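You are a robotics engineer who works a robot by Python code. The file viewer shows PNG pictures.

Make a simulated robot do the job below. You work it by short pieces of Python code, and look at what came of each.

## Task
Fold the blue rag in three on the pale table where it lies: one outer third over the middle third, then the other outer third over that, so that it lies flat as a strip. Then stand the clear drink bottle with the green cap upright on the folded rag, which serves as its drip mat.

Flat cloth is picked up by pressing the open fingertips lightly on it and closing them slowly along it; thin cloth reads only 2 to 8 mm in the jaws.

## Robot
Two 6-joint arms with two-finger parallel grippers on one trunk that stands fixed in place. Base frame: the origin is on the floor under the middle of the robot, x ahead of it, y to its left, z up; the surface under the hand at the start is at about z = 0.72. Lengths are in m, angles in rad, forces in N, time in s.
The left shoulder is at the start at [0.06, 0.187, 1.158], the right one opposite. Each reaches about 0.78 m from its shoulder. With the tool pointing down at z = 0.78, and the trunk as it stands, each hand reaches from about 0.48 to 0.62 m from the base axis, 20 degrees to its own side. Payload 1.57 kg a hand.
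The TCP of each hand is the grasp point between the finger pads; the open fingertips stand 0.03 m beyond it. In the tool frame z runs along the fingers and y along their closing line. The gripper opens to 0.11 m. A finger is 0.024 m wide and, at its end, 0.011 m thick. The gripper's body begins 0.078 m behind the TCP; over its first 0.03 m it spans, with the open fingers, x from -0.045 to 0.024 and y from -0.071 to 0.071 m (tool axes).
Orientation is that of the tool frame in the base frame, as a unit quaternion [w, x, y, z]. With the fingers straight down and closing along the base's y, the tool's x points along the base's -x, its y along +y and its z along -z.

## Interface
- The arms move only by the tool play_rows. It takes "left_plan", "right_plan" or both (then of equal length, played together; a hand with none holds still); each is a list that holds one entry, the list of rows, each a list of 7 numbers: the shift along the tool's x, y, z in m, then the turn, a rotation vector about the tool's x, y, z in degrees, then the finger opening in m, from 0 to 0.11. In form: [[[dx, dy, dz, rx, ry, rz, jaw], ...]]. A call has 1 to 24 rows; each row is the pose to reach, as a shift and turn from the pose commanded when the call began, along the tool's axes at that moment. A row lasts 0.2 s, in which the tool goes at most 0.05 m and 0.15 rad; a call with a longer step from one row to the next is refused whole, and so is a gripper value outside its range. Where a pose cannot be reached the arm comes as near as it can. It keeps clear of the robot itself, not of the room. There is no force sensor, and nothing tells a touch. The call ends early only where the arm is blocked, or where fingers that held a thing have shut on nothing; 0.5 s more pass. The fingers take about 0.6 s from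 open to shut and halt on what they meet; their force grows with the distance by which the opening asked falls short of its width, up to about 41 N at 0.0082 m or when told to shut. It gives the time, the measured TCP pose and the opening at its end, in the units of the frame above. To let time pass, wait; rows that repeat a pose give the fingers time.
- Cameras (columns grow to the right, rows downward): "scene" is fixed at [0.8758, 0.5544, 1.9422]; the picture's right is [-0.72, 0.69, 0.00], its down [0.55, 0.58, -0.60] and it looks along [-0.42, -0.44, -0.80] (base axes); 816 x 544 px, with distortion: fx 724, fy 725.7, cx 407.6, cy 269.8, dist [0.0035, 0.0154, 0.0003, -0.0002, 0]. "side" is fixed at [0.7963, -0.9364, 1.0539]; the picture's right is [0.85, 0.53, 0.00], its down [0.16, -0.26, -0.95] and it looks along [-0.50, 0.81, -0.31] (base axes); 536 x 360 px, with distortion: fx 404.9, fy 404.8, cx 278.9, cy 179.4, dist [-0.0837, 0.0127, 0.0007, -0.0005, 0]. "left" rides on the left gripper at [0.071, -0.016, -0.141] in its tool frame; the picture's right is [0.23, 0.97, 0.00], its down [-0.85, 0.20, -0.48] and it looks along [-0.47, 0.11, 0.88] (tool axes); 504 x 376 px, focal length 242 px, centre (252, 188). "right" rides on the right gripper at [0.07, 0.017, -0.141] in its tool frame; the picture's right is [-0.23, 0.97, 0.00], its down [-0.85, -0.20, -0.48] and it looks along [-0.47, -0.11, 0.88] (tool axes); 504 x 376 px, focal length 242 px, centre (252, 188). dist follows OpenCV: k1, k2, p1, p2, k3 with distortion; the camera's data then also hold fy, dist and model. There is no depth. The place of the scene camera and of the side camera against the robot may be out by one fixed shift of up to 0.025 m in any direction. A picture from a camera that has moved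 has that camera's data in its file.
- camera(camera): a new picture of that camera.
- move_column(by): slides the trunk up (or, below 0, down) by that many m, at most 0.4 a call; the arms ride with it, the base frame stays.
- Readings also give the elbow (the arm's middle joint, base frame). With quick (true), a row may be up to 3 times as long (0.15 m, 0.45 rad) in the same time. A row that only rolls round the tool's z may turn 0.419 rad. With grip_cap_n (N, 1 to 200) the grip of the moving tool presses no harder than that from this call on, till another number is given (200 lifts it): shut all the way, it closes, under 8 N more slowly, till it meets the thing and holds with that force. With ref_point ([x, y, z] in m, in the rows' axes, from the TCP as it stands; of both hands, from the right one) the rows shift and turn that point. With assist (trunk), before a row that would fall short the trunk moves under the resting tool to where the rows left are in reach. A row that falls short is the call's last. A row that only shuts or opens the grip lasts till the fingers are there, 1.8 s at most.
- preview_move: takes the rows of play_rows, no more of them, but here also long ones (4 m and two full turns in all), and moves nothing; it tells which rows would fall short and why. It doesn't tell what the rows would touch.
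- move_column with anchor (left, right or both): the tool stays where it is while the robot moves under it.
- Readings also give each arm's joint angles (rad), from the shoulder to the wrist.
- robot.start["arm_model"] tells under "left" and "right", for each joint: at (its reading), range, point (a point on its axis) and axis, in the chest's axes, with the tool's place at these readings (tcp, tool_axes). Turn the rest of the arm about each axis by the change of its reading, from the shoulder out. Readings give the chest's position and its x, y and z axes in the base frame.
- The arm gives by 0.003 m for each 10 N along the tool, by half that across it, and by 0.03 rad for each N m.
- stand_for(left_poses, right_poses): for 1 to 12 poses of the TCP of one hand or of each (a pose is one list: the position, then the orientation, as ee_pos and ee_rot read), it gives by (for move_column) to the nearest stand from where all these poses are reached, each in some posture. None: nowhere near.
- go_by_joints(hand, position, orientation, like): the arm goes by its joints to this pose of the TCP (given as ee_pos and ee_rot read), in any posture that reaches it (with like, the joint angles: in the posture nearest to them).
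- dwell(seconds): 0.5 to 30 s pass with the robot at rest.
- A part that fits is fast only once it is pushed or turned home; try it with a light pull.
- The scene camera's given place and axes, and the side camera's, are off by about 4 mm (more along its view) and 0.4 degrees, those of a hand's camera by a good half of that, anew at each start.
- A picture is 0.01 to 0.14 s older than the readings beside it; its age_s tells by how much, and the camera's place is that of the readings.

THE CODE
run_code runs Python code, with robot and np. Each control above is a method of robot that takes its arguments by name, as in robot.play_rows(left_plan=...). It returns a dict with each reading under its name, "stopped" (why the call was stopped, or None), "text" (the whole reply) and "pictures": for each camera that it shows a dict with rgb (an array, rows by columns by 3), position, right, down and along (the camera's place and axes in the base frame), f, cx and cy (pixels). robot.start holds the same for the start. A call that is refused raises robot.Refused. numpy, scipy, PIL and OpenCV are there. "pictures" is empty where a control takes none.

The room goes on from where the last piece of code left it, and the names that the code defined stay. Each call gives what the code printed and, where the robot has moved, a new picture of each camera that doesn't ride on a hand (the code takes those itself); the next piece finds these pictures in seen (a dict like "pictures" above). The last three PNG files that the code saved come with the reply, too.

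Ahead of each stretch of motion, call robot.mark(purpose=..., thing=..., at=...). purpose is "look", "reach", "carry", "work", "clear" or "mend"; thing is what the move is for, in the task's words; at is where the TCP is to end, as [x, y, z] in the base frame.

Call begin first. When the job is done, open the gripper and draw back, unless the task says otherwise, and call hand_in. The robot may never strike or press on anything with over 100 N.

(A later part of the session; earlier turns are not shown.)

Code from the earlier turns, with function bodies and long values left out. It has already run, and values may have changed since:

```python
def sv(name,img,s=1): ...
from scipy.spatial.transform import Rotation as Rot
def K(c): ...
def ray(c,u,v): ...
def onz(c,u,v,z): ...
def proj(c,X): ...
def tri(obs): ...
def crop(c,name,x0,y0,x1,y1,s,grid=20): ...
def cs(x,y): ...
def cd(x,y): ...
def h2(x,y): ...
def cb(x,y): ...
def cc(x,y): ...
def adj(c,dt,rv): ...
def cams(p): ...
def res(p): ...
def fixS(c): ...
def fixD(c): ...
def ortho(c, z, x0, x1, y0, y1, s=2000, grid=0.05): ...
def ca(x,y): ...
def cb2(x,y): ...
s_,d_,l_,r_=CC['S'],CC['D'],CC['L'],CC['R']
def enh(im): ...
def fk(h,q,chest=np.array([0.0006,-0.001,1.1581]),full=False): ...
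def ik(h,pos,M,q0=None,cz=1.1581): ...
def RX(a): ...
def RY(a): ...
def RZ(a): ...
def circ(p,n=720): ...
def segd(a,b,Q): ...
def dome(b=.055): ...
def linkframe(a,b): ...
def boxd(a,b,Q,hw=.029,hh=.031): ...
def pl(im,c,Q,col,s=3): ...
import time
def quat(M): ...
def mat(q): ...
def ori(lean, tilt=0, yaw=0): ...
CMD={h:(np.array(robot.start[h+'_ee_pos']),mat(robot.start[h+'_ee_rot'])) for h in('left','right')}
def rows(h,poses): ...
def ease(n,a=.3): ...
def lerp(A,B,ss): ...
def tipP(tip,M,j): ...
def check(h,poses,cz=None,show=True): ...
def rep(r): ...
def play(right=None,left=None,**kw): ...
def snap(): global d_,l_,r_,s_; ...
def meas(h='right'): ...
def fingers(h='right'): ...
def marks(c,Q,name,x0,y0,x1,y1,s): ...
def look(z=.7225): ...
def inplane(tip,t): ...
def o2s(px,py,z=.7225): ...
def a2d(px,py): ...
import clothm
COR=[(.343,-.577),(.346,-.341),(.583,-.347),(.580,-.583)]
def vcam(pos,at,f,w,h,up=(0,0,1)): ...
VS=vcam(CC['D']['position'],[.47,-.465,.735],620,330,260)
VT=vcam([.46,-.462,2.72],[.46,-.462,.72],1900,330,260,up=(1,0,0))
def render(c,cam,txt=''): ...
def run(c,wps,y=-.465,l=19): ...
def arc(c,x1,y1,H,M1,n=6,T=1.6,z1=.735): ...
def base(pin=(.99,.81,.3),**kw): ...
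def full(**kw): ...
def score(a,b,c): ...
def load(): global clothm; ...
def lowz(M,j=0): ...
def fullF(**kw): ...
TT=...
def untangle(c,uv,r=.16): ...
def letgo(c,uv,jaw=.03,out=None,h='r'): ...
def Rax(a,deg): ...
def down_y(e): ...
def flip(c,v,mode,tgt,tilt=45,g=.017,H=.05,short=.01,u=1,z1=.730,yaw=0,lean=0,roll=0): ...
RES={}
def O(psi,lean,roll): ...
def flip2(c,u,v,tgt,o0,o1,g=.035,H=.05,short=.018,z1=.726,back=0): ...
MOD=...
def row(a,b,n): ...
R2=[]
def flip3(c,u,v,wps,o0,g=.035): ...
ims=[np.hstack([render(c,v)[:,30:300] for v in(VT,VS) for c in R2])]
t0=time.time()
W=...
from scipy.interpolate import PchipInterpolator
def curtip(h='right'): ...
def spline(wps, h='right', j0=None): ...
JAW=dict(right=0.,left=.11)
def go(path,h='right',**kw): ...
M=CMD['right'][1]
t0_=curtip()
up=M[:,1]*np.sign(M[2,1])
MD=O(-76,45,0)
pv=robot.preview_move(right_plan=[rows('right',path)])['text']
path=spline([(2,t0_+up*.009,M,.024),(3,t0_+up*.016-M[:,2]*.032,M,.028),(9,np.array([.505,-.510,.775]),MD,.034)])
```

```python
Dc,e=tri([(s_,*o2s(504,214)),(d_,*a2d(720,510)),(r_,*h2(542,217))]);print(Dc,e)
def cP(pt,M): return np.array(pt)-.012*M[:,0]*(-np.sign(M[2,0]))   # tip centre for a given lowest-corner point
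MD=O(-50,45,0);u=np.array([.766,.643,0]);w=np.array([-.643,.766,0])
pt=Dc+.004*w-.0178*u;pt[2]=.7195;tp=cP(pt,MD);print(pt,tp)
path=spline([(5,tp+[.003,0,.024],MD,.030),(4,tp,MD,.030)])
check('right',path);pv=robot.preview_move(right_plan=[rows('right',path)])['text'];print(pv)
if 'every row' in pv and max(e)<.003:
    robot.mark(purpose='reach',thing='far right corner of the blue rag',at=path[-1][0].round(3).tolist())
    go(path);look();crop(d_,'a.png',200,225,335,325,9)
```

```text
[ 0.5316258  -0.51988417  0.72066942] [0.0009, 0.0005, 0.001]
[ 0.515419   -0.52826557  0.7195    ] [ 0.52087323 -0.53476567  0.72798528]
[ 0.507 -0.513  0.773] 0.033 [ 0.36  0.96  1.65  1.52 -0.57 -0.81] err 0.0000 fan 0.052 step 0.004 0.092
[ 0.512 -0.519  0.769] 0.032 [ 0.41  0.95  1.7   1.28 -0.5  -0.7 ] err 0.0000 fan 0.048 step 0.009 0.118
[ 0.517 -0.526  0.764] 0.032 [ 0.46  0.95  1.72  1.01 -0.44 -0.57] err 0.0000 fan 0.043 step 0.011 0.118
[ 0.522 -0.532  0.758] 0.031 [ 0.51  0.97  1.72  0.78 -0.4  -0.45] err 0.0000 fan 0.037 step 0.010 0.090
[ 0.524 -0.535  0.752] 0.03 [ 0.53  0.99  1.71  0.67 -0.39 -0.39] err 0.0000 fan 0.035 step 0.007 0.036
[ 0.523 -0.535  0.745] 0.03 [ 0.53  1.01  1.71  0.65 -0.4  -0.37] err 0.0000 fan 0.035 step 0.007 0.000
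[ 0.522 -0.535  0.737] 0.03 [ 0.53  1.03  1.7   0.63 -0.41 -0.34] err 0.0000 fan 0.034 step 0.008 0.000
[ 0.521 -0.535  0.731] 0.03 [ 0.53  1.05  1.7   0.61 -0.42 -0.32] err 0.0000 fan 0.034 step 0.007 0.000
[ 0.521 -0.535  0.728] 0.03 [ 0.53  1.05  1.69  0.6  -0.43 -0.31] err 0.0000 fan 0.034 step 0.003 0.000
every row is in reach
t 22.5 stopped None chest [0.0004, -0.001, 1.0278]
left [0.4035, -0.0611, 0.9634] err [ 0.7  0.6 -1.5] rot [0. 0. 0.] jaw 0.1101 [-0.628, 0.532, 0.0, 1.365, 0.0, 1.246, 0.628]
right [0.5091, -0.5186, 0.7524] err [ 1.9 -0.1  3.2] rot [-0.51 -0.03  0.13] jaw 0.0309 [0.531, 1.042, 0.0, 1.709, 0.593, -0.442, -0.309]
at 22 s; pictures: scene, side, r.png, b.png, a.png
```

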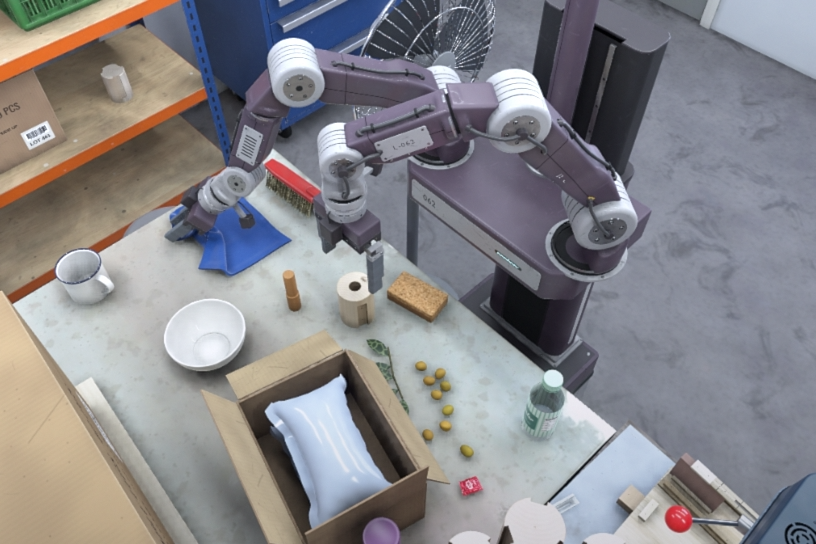

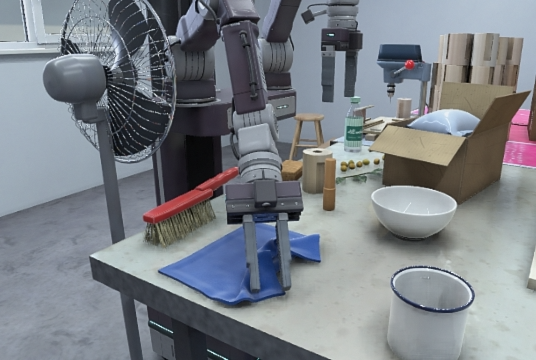

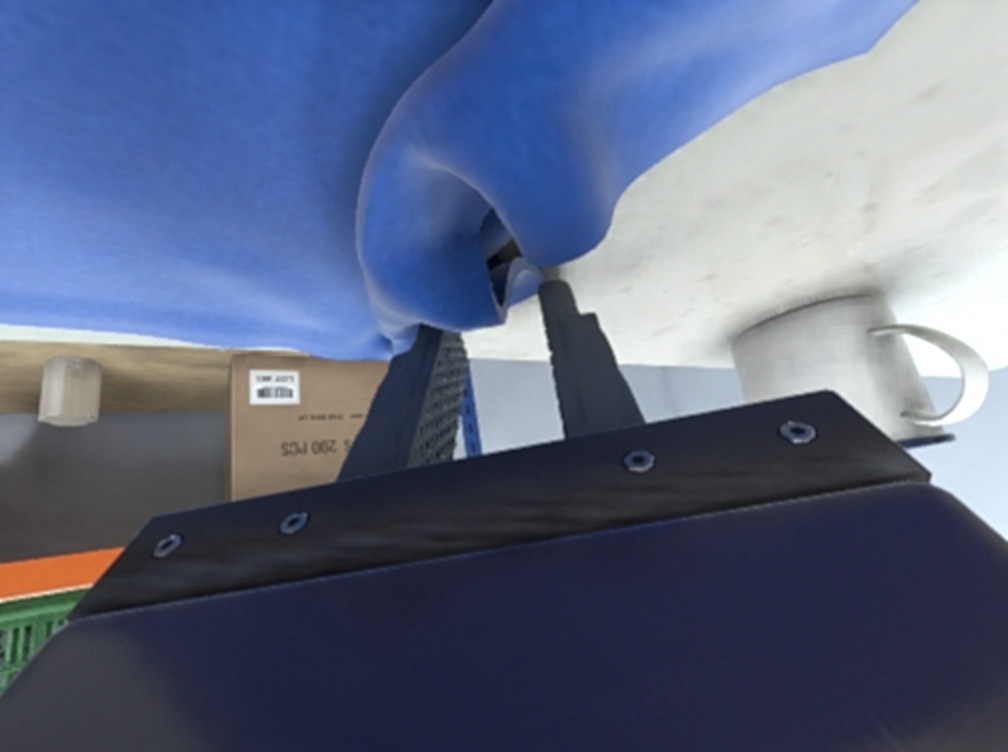

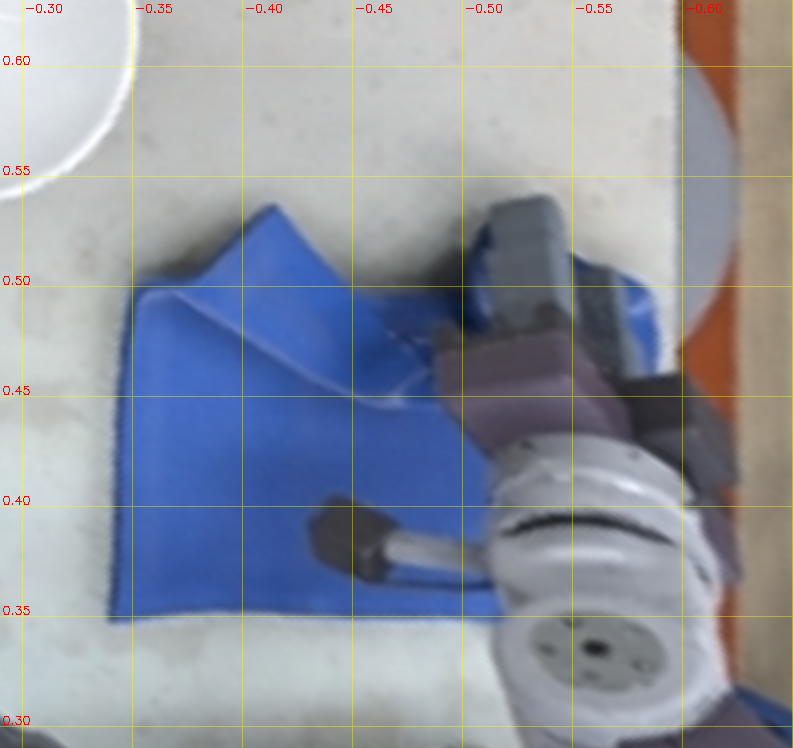

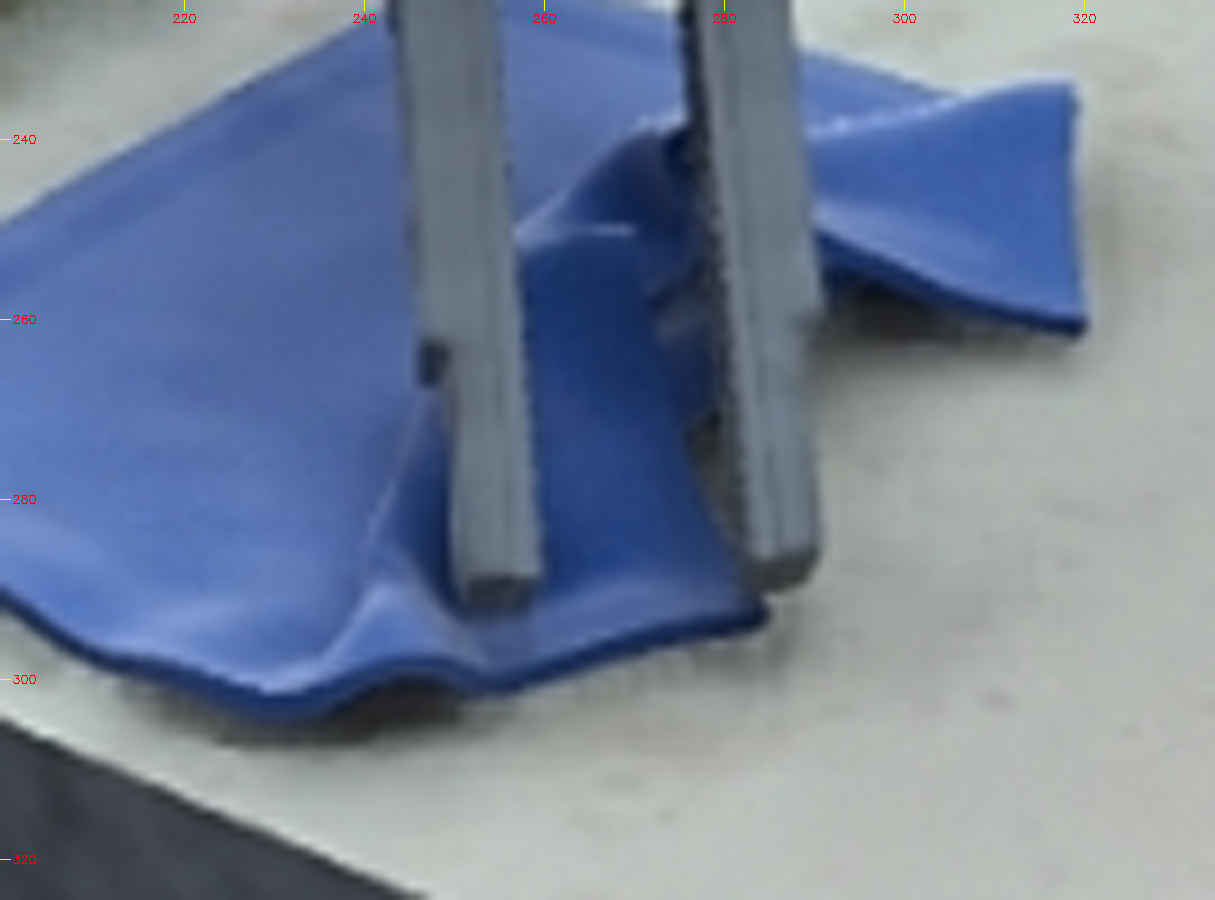

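```python
p0=CMD['right'][0]
path=[(p0+[0,0,-.0008]-u*.004*i/8,MD,.030*(1-i/8)) for i in range(1,9)]
go(path);look();crop(d_,'a.png',200,225,335,325,9)
```

```text
t 25.8 stopped None chest [0.0001, -0.0008, 1.0278]
left [0.4031, -0.061, 0.9636] err [ 0.3  0.7 -1.3] rot [0. 0. 0.] jaw 0.1101 [-0.628, 0.532, 0.0, 1.365, 0.0, 1.246, 0.628]
right [0.505, -0.5191, 0.7515] err [0.8 2.  3.1] rot [-0.58 -0.17  0.1 ] jaw 0.0029 [0.538, 1.042, 0.0, 1.714, 0.583, -0.447, -0.3]
at 26 s; pictures: scene, side, r.png, b.png, a.png
```

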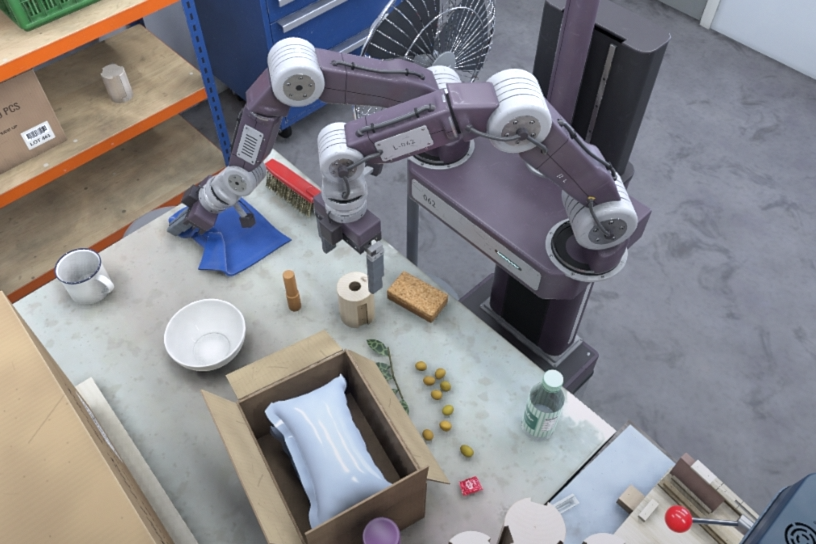

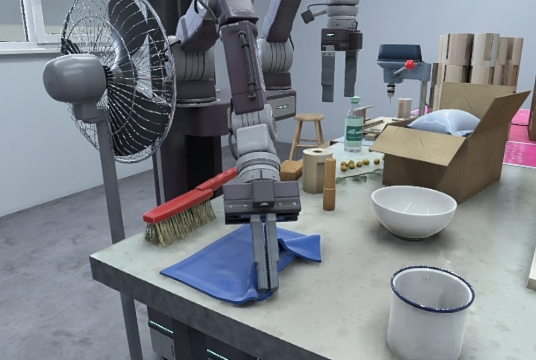

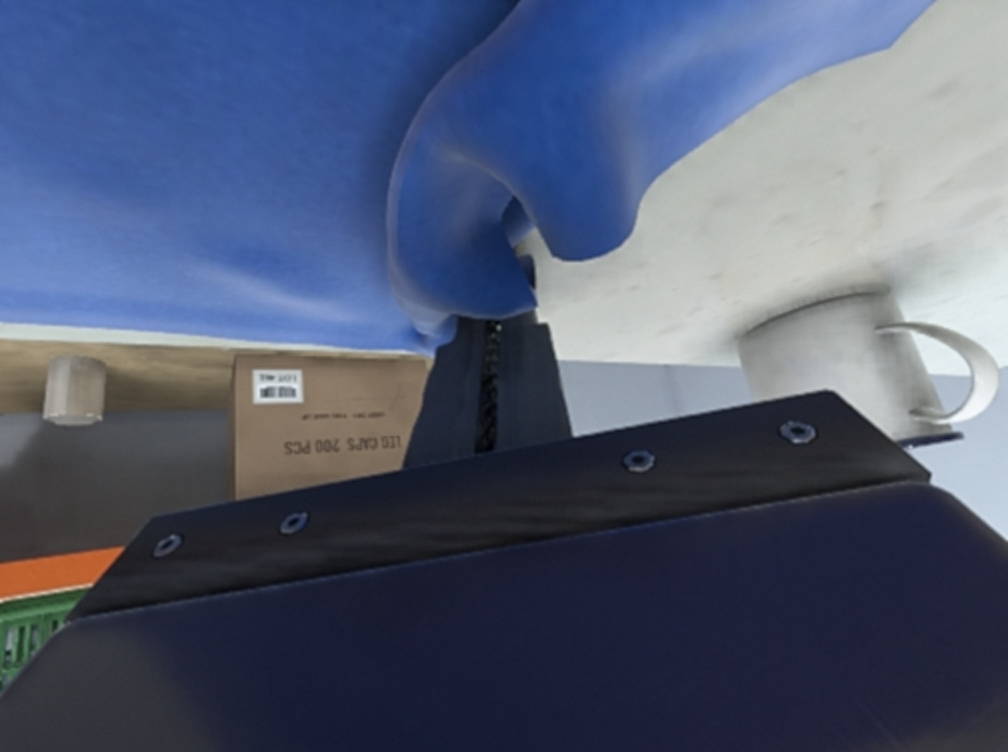

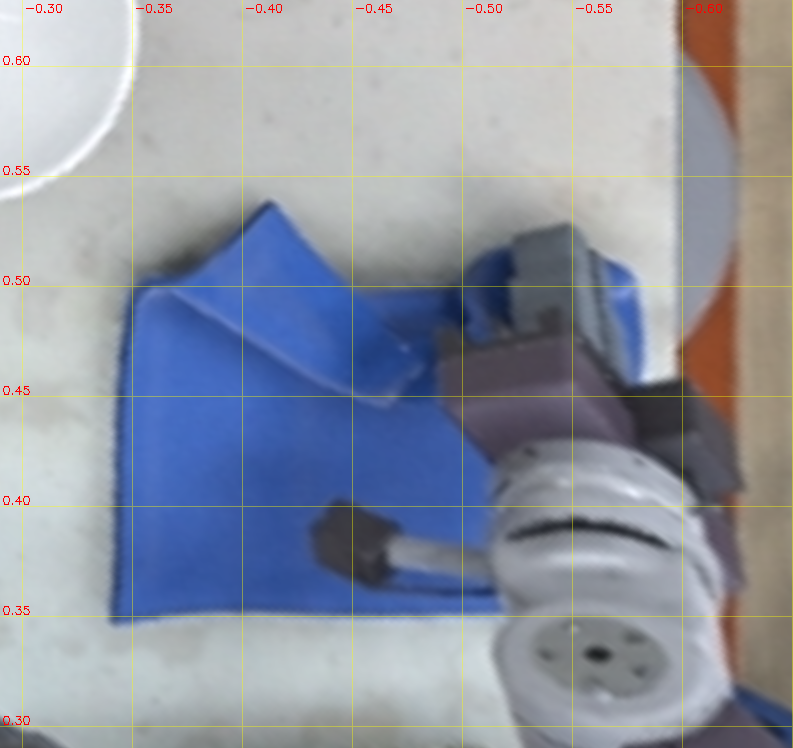

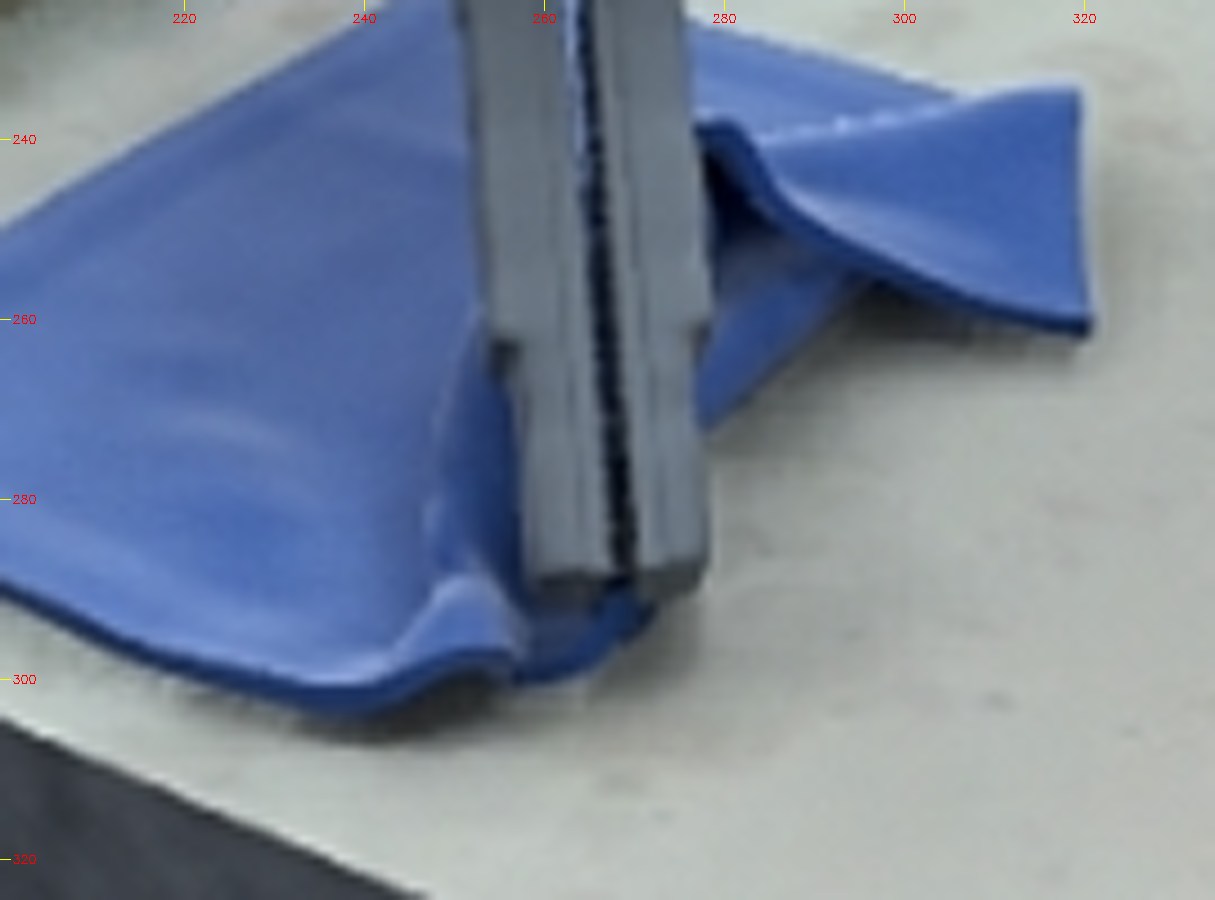

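```python
def gP(pt,M,off=.010): return np.array(pt,float)-off*M[:,0]   # tip centre for the gripped point at the fingertip's +x corner
def wp(n,pt,o,j=0,off=.010): M=O(*o);return (n,gP(pt,M,off),M,j)
path=spline([wp(4,(.522,-.540,.752),(-56,45,8)),wp(5,(.545,-.565,.765),(-66,45,35))])
check('right',path);pv=robot.preview_move(right_plan=[rows('right',path)])['text'];print(pv)
if 'every row' in pv:
    robot.mark(purpose='work',thing='turn the far right corner of the blue rag over onto the middle third',at=[.44,-.55,.76])
    go(path);look();crop(d_,'a.png',190,215,335,325,9)
```

```text
[ 0.518 -0.538  0.731] 0.0 [ 0.54  1.05  1.69  0.63 -0.42 -0.31] err 0.0000 fan 0.033 step 0.004 0.030
[ 0.52  -0.54   0.741] 0.0 [ 0.53  1.03  1.68  0.73 -0.41 -0.35] err 0.0000 fan 0.035 step 0.010 0.053
[ 0.522 -0.543  0.752] 0.0 [ 0.52  1.01  1.67  0.86 -0.39 -0.42] err 0.0000 fan 0.036 step 0.011 0.068
[ 0.525 -0.547  0.759] 0.0 [ 0.51  1.    1.64  0.99 -0.39 -0.47] err 0.0000 fan 0.037 step 0.008 0.074
[ 0.528 -0.551  0.763] 0.0 [ 0.5   1.01  1.59  1.13 -0.39 -0.51] err 0.0000 fan 0.038 step 0.007 0.098
[ 0.533 -0.558  0.766] 0.0 [ 0.49  1.02  1.53  1.29 -0.4  -0.54] err 0.0000 fan 0.039 step 0.009 0.131
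[ 0.537 -0.565  0.768] 0.0 [ 0.49  1.05  1.46  1.44 -0.42 -0.55] err 0.0000 fan 0.039 step 0.009 0.143
[ 0.541 -0.57   0.77 ] 0.0 [ 0.48  1.07  1.4   1.57 -0.44 -0.56] err 0.0000 fan 0.039 step 0.007 0.134
[ 0.542 -0.573  0.771] 0.0 [ 0.48  1.08  1.36  1.65 -0.46 -0.53] err 0.0000 fan 0.040 step 0.003 0.102
every row is in reach
t 28.2 stopped None chest [0.0014, -0.0013, 1.0268]
left [0.4035, -0.0615, 0.9635] err [ 0.7  0.2 -1.4] rot [0. 0. 0.] jaw 0.1101 [-0.628, 0.527, 0.0, 1.368, 0.0, 1.244, 0.628]
right [0.5342, -0.5531, 0.7911] err [ 0.7  0.1 -0.9] rot [ 0.01 -0.02  0.03] jaw 0.0023 [0.475, 1.068, 0.0, 1.381, 1.628, -0.461, -0.508]
at 28 s; pictures: scene, side, r.png, b.png, a.png
```

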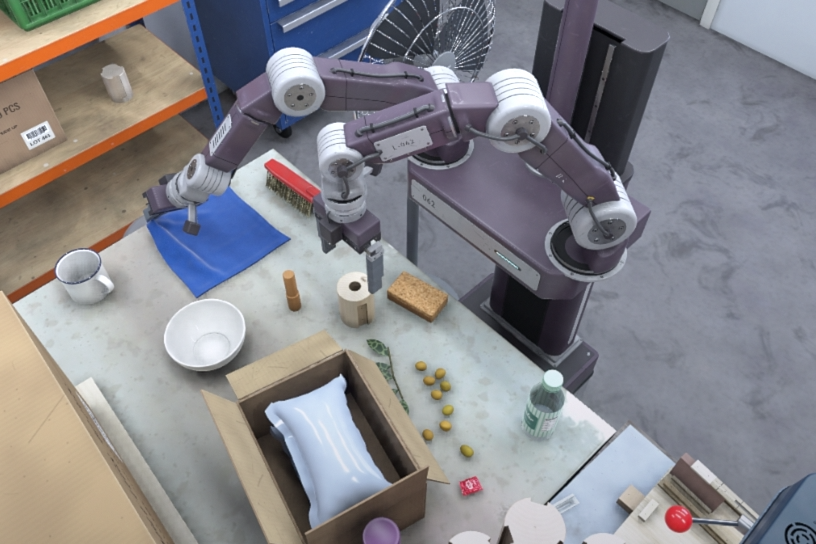

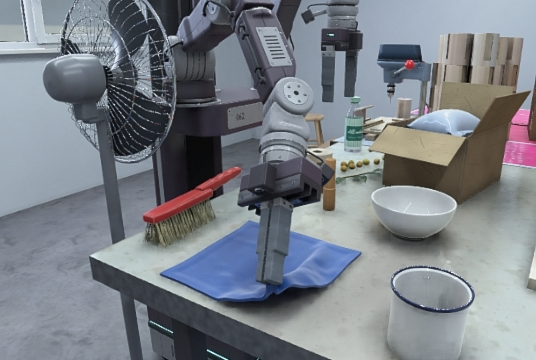

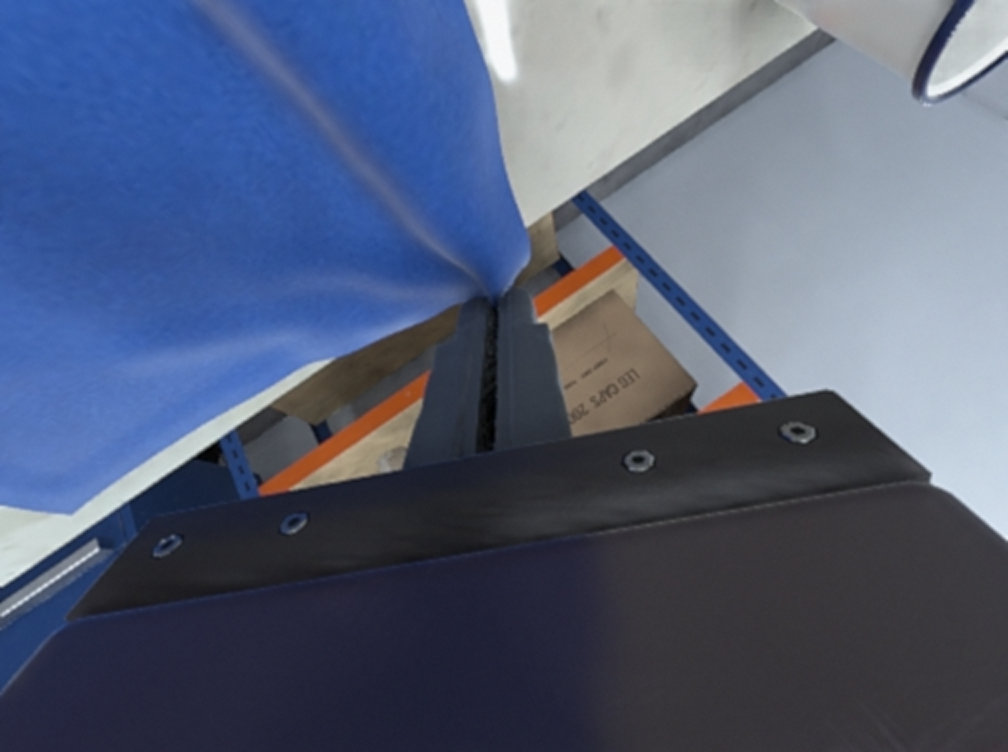

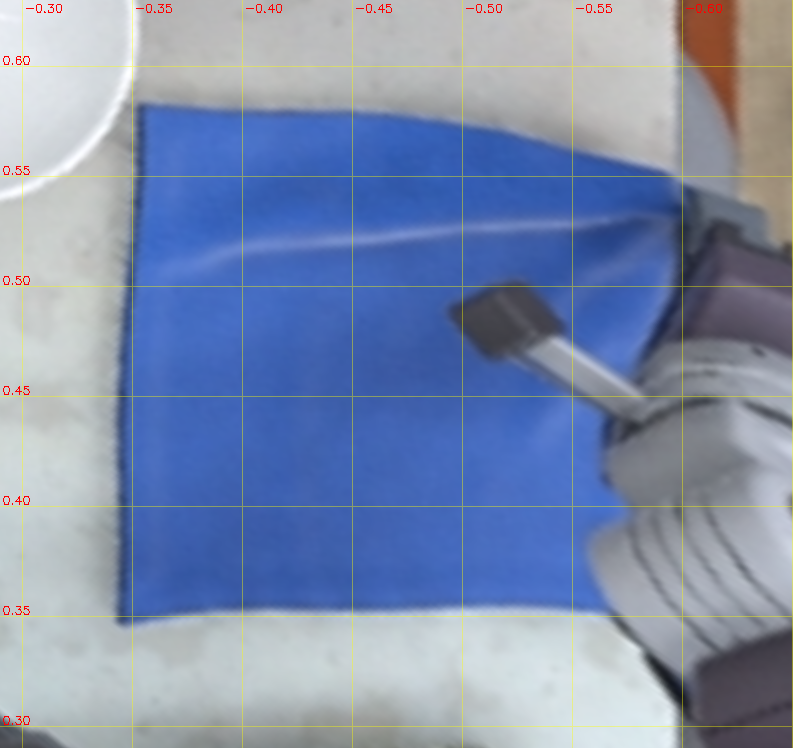

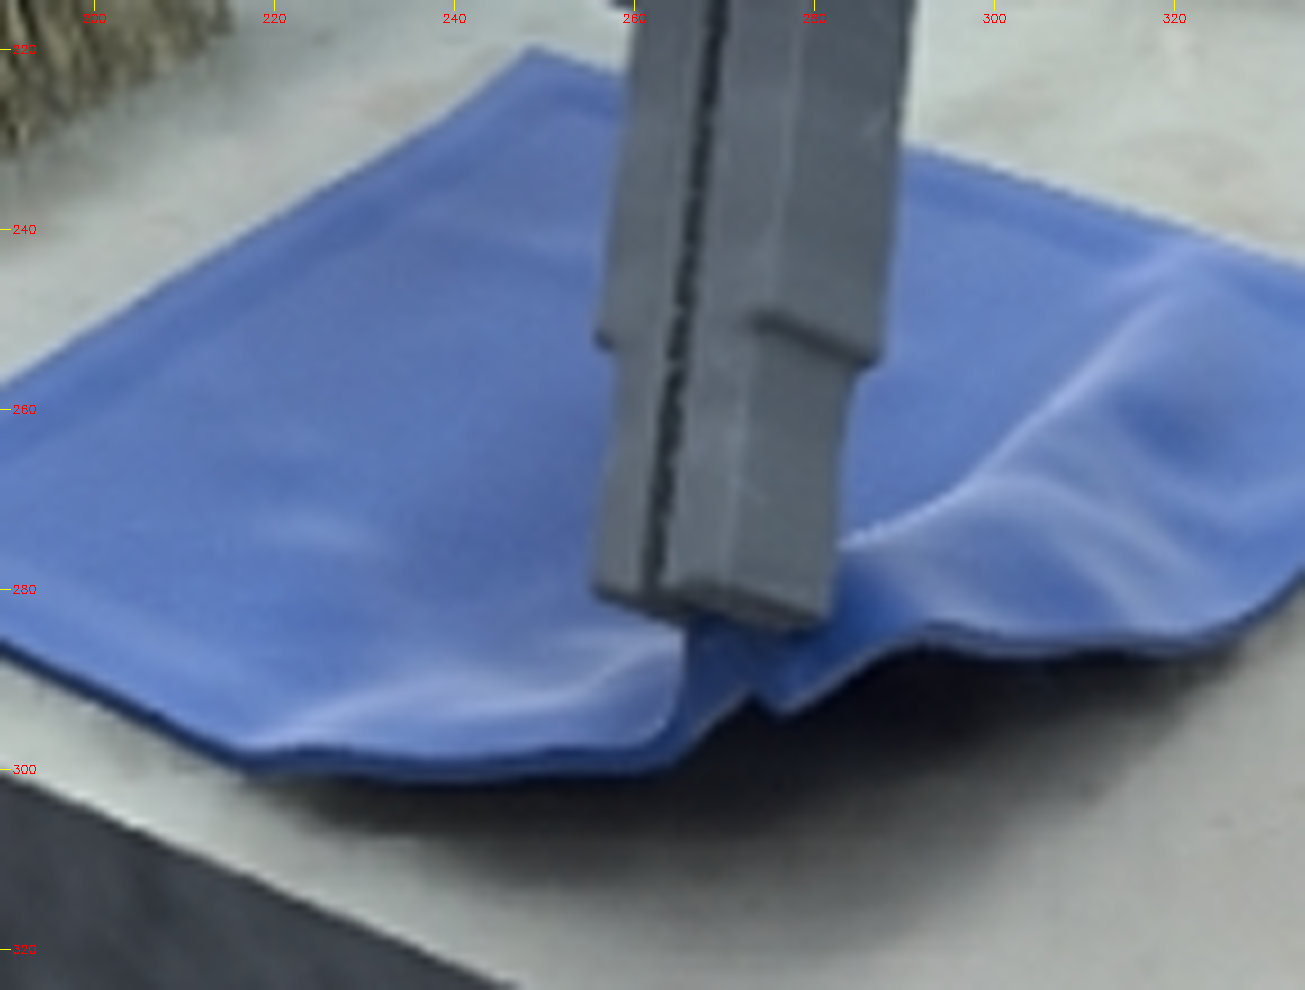

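```python
OUT=dict(s=s_,d=d_,r=r_)
def hist(**kw):
    a,b,c=fullF(muf=2.5,**kw);sc=score(a,b,c)
    if not sc<60: return sc,None,None,None
    d=c.copy();letgo(d,(.92,.5),jaw=.024);s2=np.linalg.norm(np.r_[d.at(1,1)-[.537,-.415,.721],d.at(1,0)-[.532,-.52,.721]])*1000
    e=d.copy();P=e.at(1,0);pt=P+.004*w-.0178*u;pt[2]=.718;tp=cP(pt,MD)
    e.go(.02,r=(tp+[0,0,.03],MD,.03));e.go(.2,r=(tp,MD,.03));e.go(.6,puff=True,r=(tp-.004*u,MD,0))
    for T,p,o in[(.6,(.522,-.540,.750),(-56,45,8)),(.7,(.545,-.565,.763),(-66,45,35)),(.5,(.545,-.565,.763),(-66,45,35))]: e.go(T,r=(gP(p,O(*o)),O(*o),0))
    return sc,s2,np.linalg.norm(e.at(1,1)-[.582,-.354,.72])*1000,e
u=np.array([.766,.643,0]);w=np.array([-.643,.766,0])
rs=np.random.RandomState(3);F2=[];t0=time.time()
while time.time()-t0<240:
    kw=dict(N=int(rs.choice([17,19,21])),Lb=round(rs.uniform(.012,.021),4),Lm=float(rs.choice([3,6])),Ls=round(float(np.exp(rs.uniform(np.log(.2),np.log(3)))),2),mu=round(rs.uniform(.3,.9),2),mus=round(rs.uniform(.3,.9),2),ang=int(rs.rand()<.5))
    h=hist(**kw);F2.append((kw,*h))
ok=[f for f in F2 if f[2] is not None];ok.sort(key=lambda f:f[1]+.5*f[2]+f[3]);print(len(F2),len(ok))
for f in ok[:14]: print(f[0],np.round(f[1:4]),f[4].at(1,0).round(3))
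sv('a.png',np.vstack([np.hstack([render(f[4],v) for f in ok[:5]]) for v in(VS,VT)]))
```

```text
42 26
{'N': 19, 'Lb': 0.0156, 'Lm': 6.0, 'Ls': 0.43, 'mu': 0.72, 'mus': 0.56, 'ang': 1} [29. 36.  6.] [ 0.548 -0.562  0.736]
{'N': 19, 'Lb': 0.014, 'Lm': 3.0, 'Ls': 0.51, 'mu': 0.67, 'mus': 0.37, 'ang': 1} [31. 33.  5.] [ 0.546 -0.568  0.76 ]
{'N': 19, 'Lb': 0.0153, 'Lm': 3.0, 'Ls': 0.29, 'mu': 0.44, 'mus': 0.79, 'ang': 1} [36. 39.  6.] [ 0.546 -0.569  0.761]
{'N': 21, 'Lb': 0.0126, 'Lm': 6.0, 'Ls': 0.62, 'mu': 0.3, 'mus': 0.45, 'ang': 0} [35. 53.  3.] [ 0.547 -0.569  0.762]
{'N': 19, 'Lb': 0.017, 'Lm': 6.0, 'Ls': 0.21, 'mu': 0.49, 'mus': 0.64, 'ang': 0} [35. 42.  9.] [ 0.545 -0.567  0.757]
{'N': 17, 'Lb': 0.0163, 'Lm': 6.0, 'Ls': 0.42, 'mu': 0.87, 'mus': 0.47, 'ang': 1} [29. 74.  7.] [ 0.547 -0.571  0.761]
{'N': 21, 'Lb': 0.0126, 'Lm': 6.0, 'Ls': 0.44, 'mu': 0.61, 'mus': 0.84, 'ang': 0} [25. 20. 45.] [ 0.546 -0.569  0.762]
{'N': 21, 'Lb': 0.0128, 'Lm': 3.0, 'Ls': 0.32, 'mu': 0.48, 'mus': 0.46, 'ang': 0} [29. 25. 39.] [ 0.545 -0.569  0.763]
{'N': 19, 'Lb': 0.0137, 'Lm': 6.0, 'Ls': 0.35, 'mu': 0.88, 'mus': 0.76, 'ang': 1} [29. 16. 45.] [ 0.545 -0.569  0.76 ]
{'N': 19, 'Lb': 0.0134, 'Lm': 3.0, 'Ls': 1.06, 'mu': 0.65, 'mus': 0.37, 'ang': 1} [29. 36. 38.] [ 0.546 -0.568  0.761]
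{'N': 19, 'Lb': 0.0124, 'Lm': 3.0, 'Ls': 0.37, 'mu': 0.51, 'mus': 0.77, 'ang': 1} [28. 16. 49.] [ 0.546 -0.568  0.762]
{'N': 19, 'Lb': 0.02, 'Lm': 6.0, 'Ls': 0.46, 'mu': 0.47, 'mus': 0.43, 'ang': 1} [ 28. 113.   3.] [ 0.574 -0.587  0.72 ]
{'N': 19, 'Lb': 0.0134, 'Lm': 3.0, 'Ls': 0.46, 'mu': 0.64, 'mus': 0.85, 'ang': 1} [29. 13. 57.] [ 0.546 -0.568  0.76 ]
{'N': 17, 'Lb': 0.0207, 'Lm': 6.0, 'Ls': 0.21, 'mu': 0.59, 'mus': 0.32, 'ang': 0} [ 35. 112.   2.] [ 0.573 -0.588  0.72 ]
at 28 s; pictures: a.png
```

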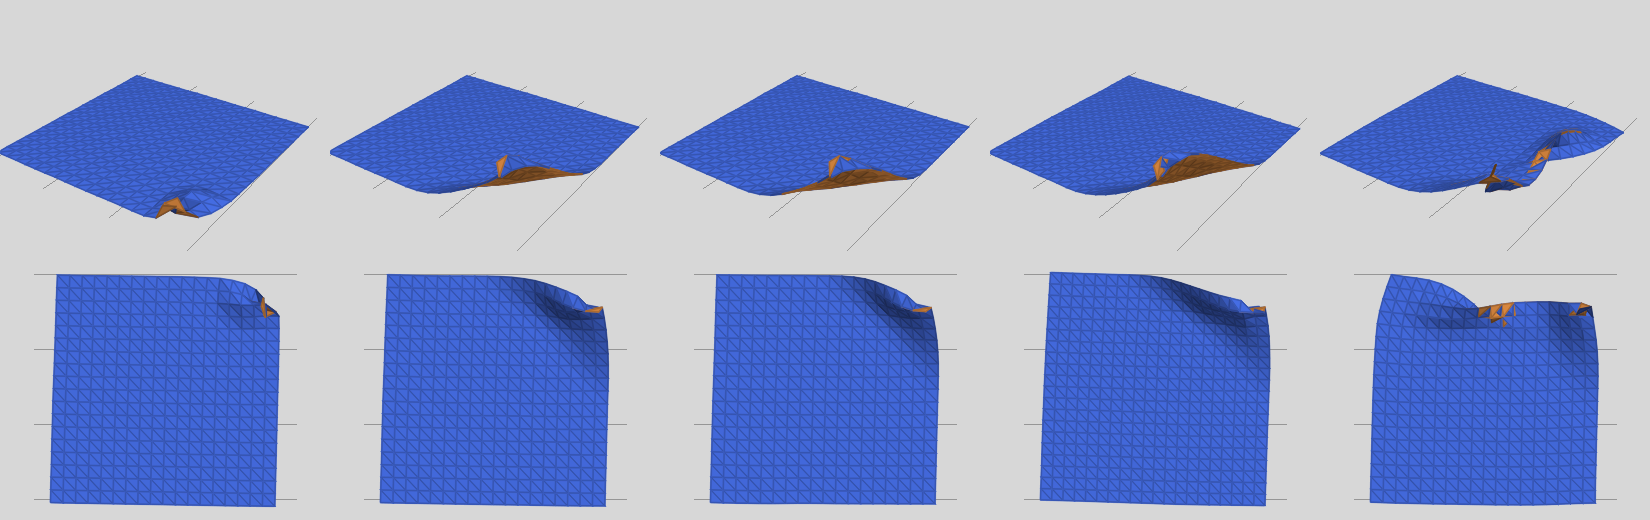

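```python
GM=[ok[i] for i in(1,2,3,5)]
def runw(c,wps,uv=(1,0),jaw=.025):
    c=c.copy();st=[]
    for T,p,o in wps: Mi=O(*o);c.go(T,r=(gP(p,Mi),Mi,0));st.append(c.copy())
    c.go(.4);st.append(c.copy());letgo(c,uv,jaw=jaw,out=-Mi[:,2]*.04);st.append(c);return st
W={'arc':[(.5,(.51,-.568,.785),(-72,45,80)),(.5,(.465,-.57,.772),(-75,48,130)),(.5,(.44,-.57,.742),(-75,50,170))],
'arc roll130':[(.5,(.51,-.568,.785),(-72,48,70)),(.5,(.465,-.57,.772),(-72,52,105)),(.5,(.44,-.57,.742),(-72,55,130))],
'low':[(.5,(.505,-.572,.765),(-72,45,80)),(.5,(.465,-.574,.758),(-75,48,130)),(.5,(.44,-.572,.742),(-75,50,160))],
'wide':[(.5,(.505,-.58,.78),(-72,45,80)),(.5,(.46,-.59,.765),(-75,48,130)),(.5,(.44,-.575,.742),(-75,50,160))]}
ims=[];im2=[];t0=time.time()
for n,w_ in W.items():
    sts=[runw(f[4],w_) for f in GM];RES[n]=sts
    ims.append(np.hstack([render(s[-2],VT,n) for s in sts]+[render(sts[0][0],VS)]));im2.append(np.hstack([render(s[-1],VT,n) for s in sts]+[render(sts[0][1],VS)]))
print(time.time()-t0);sv('a.png',np.vstack(ims));sv('b.png',np.vstack(im2))
```

```text
39.347593545913696
at 28 s; pictures: a.png, b.png
```

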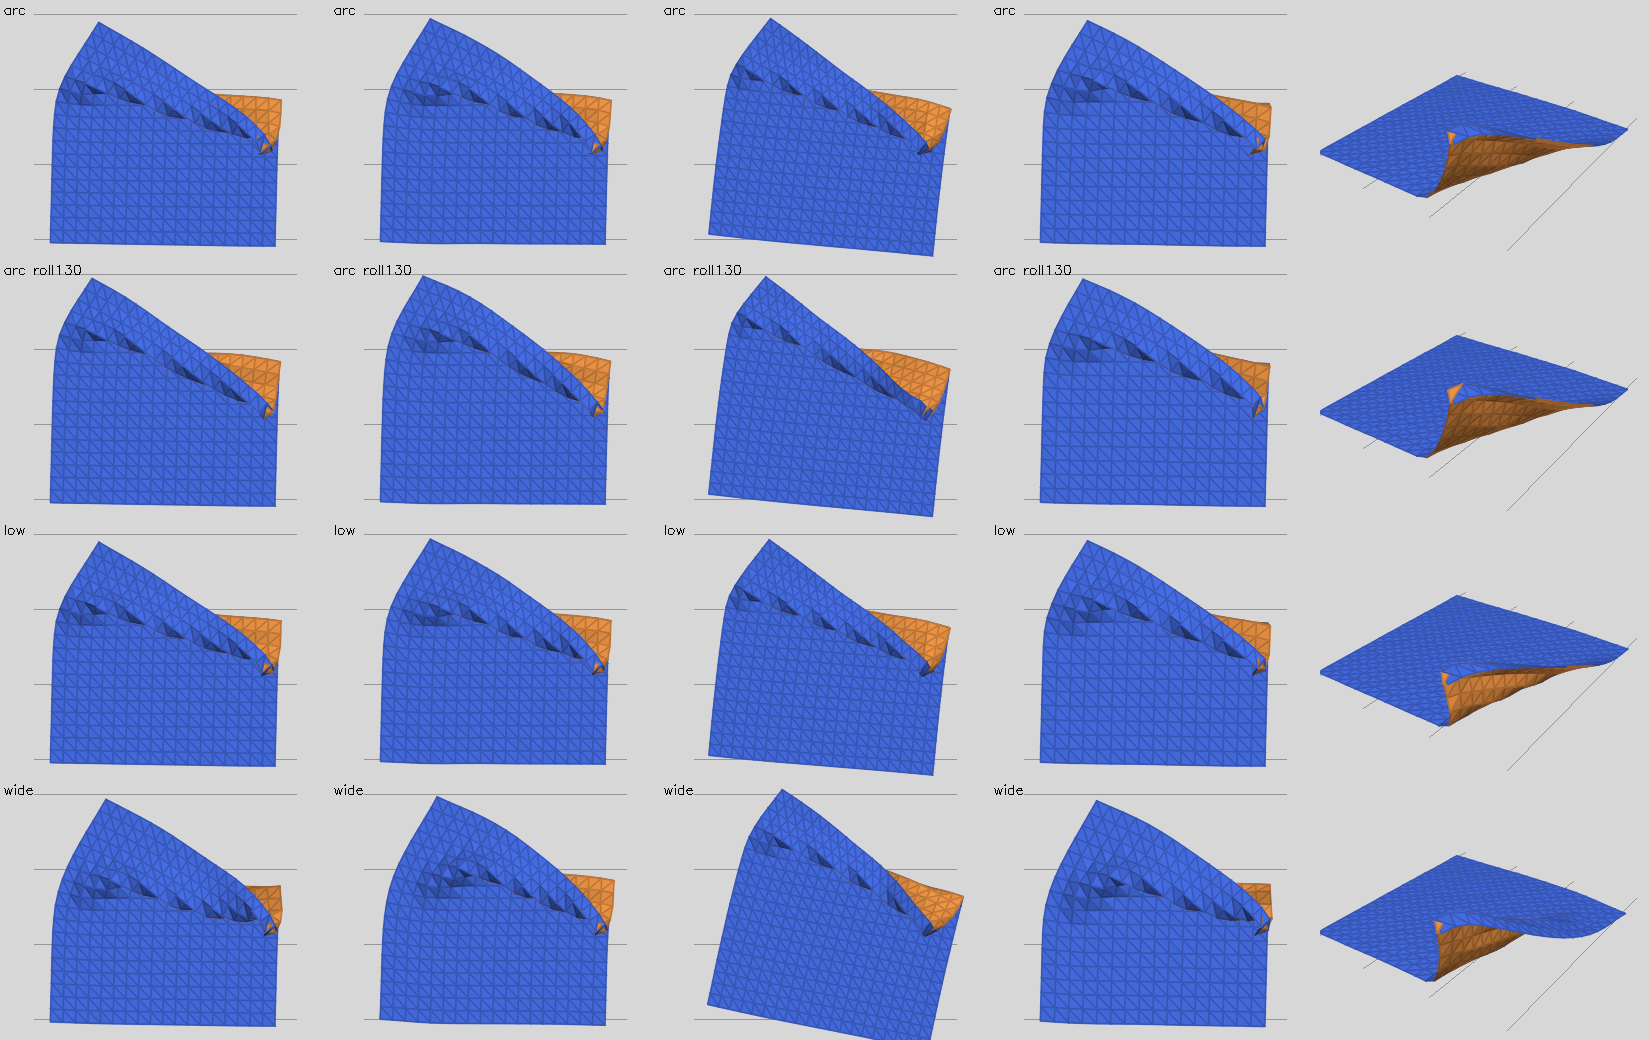

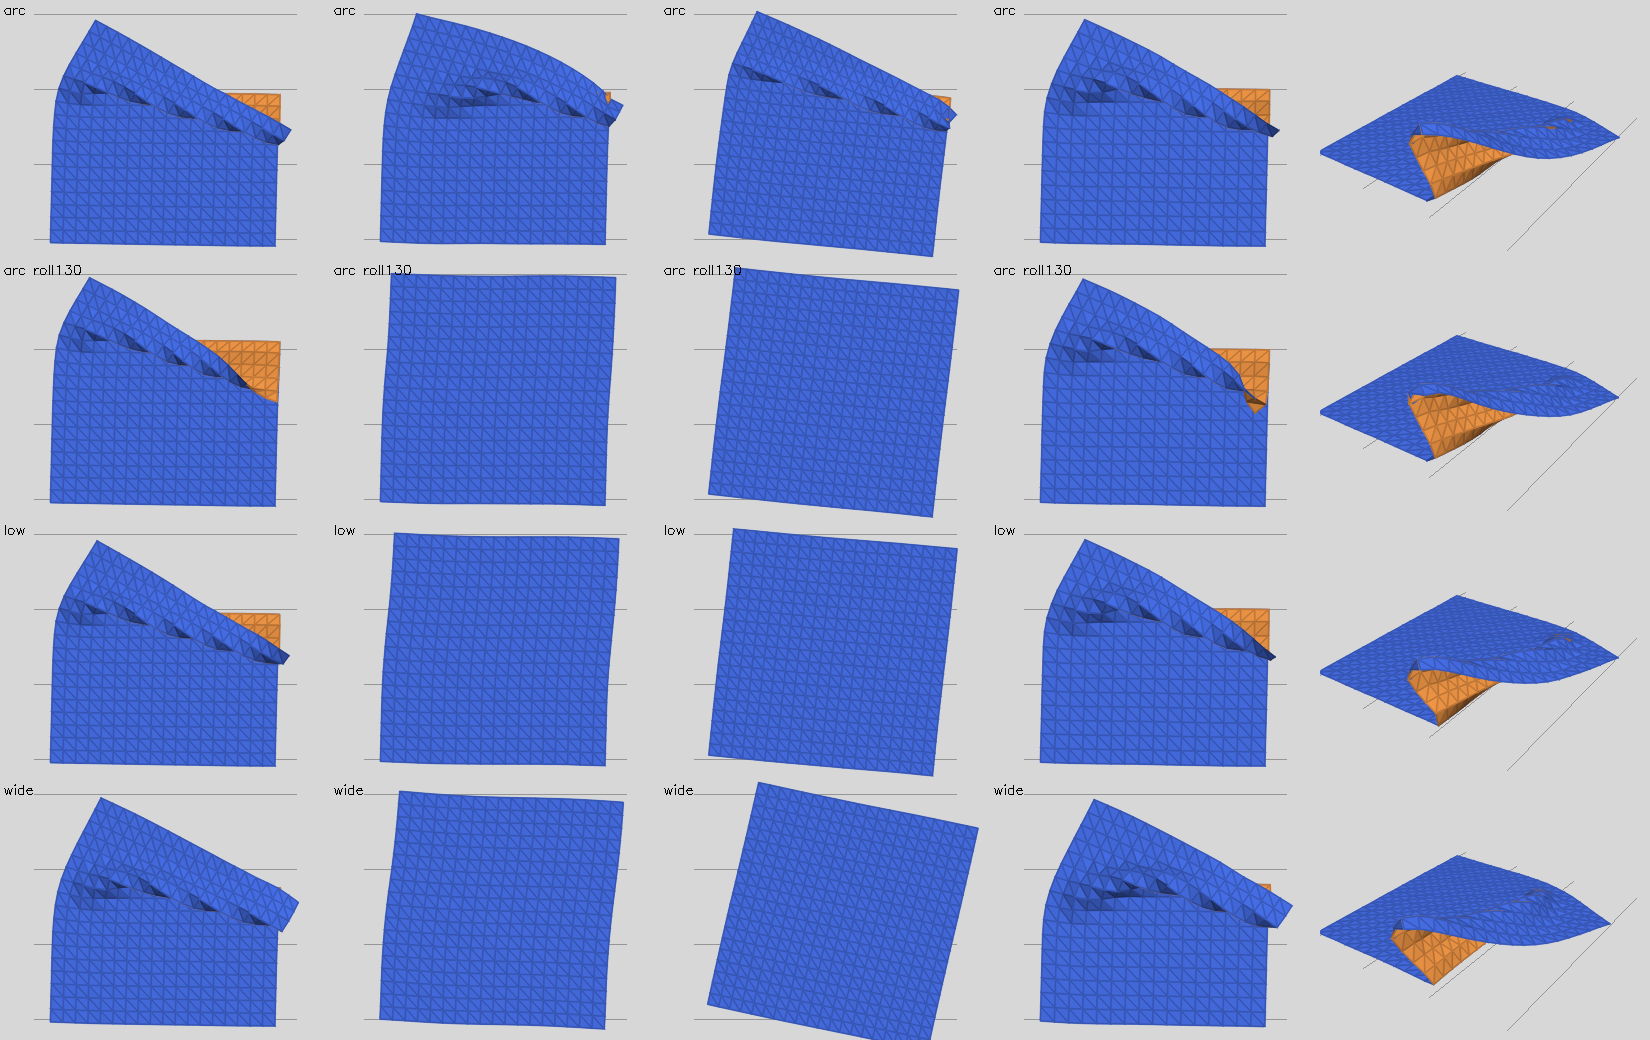

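```python
KW=[dict(f[0],muf=2.5) for f in GM];KW[2]['mu']=.6
ims=[];t0=time.time()
for kw in KW+[MOD[1]]:
    st=flip2(clothm.FC(COR,**kw),1,1,(.43,-.345),(-80,45,-180),(-120,38,0))
    ims.append(np.hstack([render(st[0],VT,str(list(kw.values()))),render(st[1],VT),render(st[1],VS),render(st[2],VT),render(st[3],VT)]))
print(time.time()-t0);sv('a.png',np.vstack(ims))
```

```text
17.614049673080444
at 28 s; pictures: a.png
```

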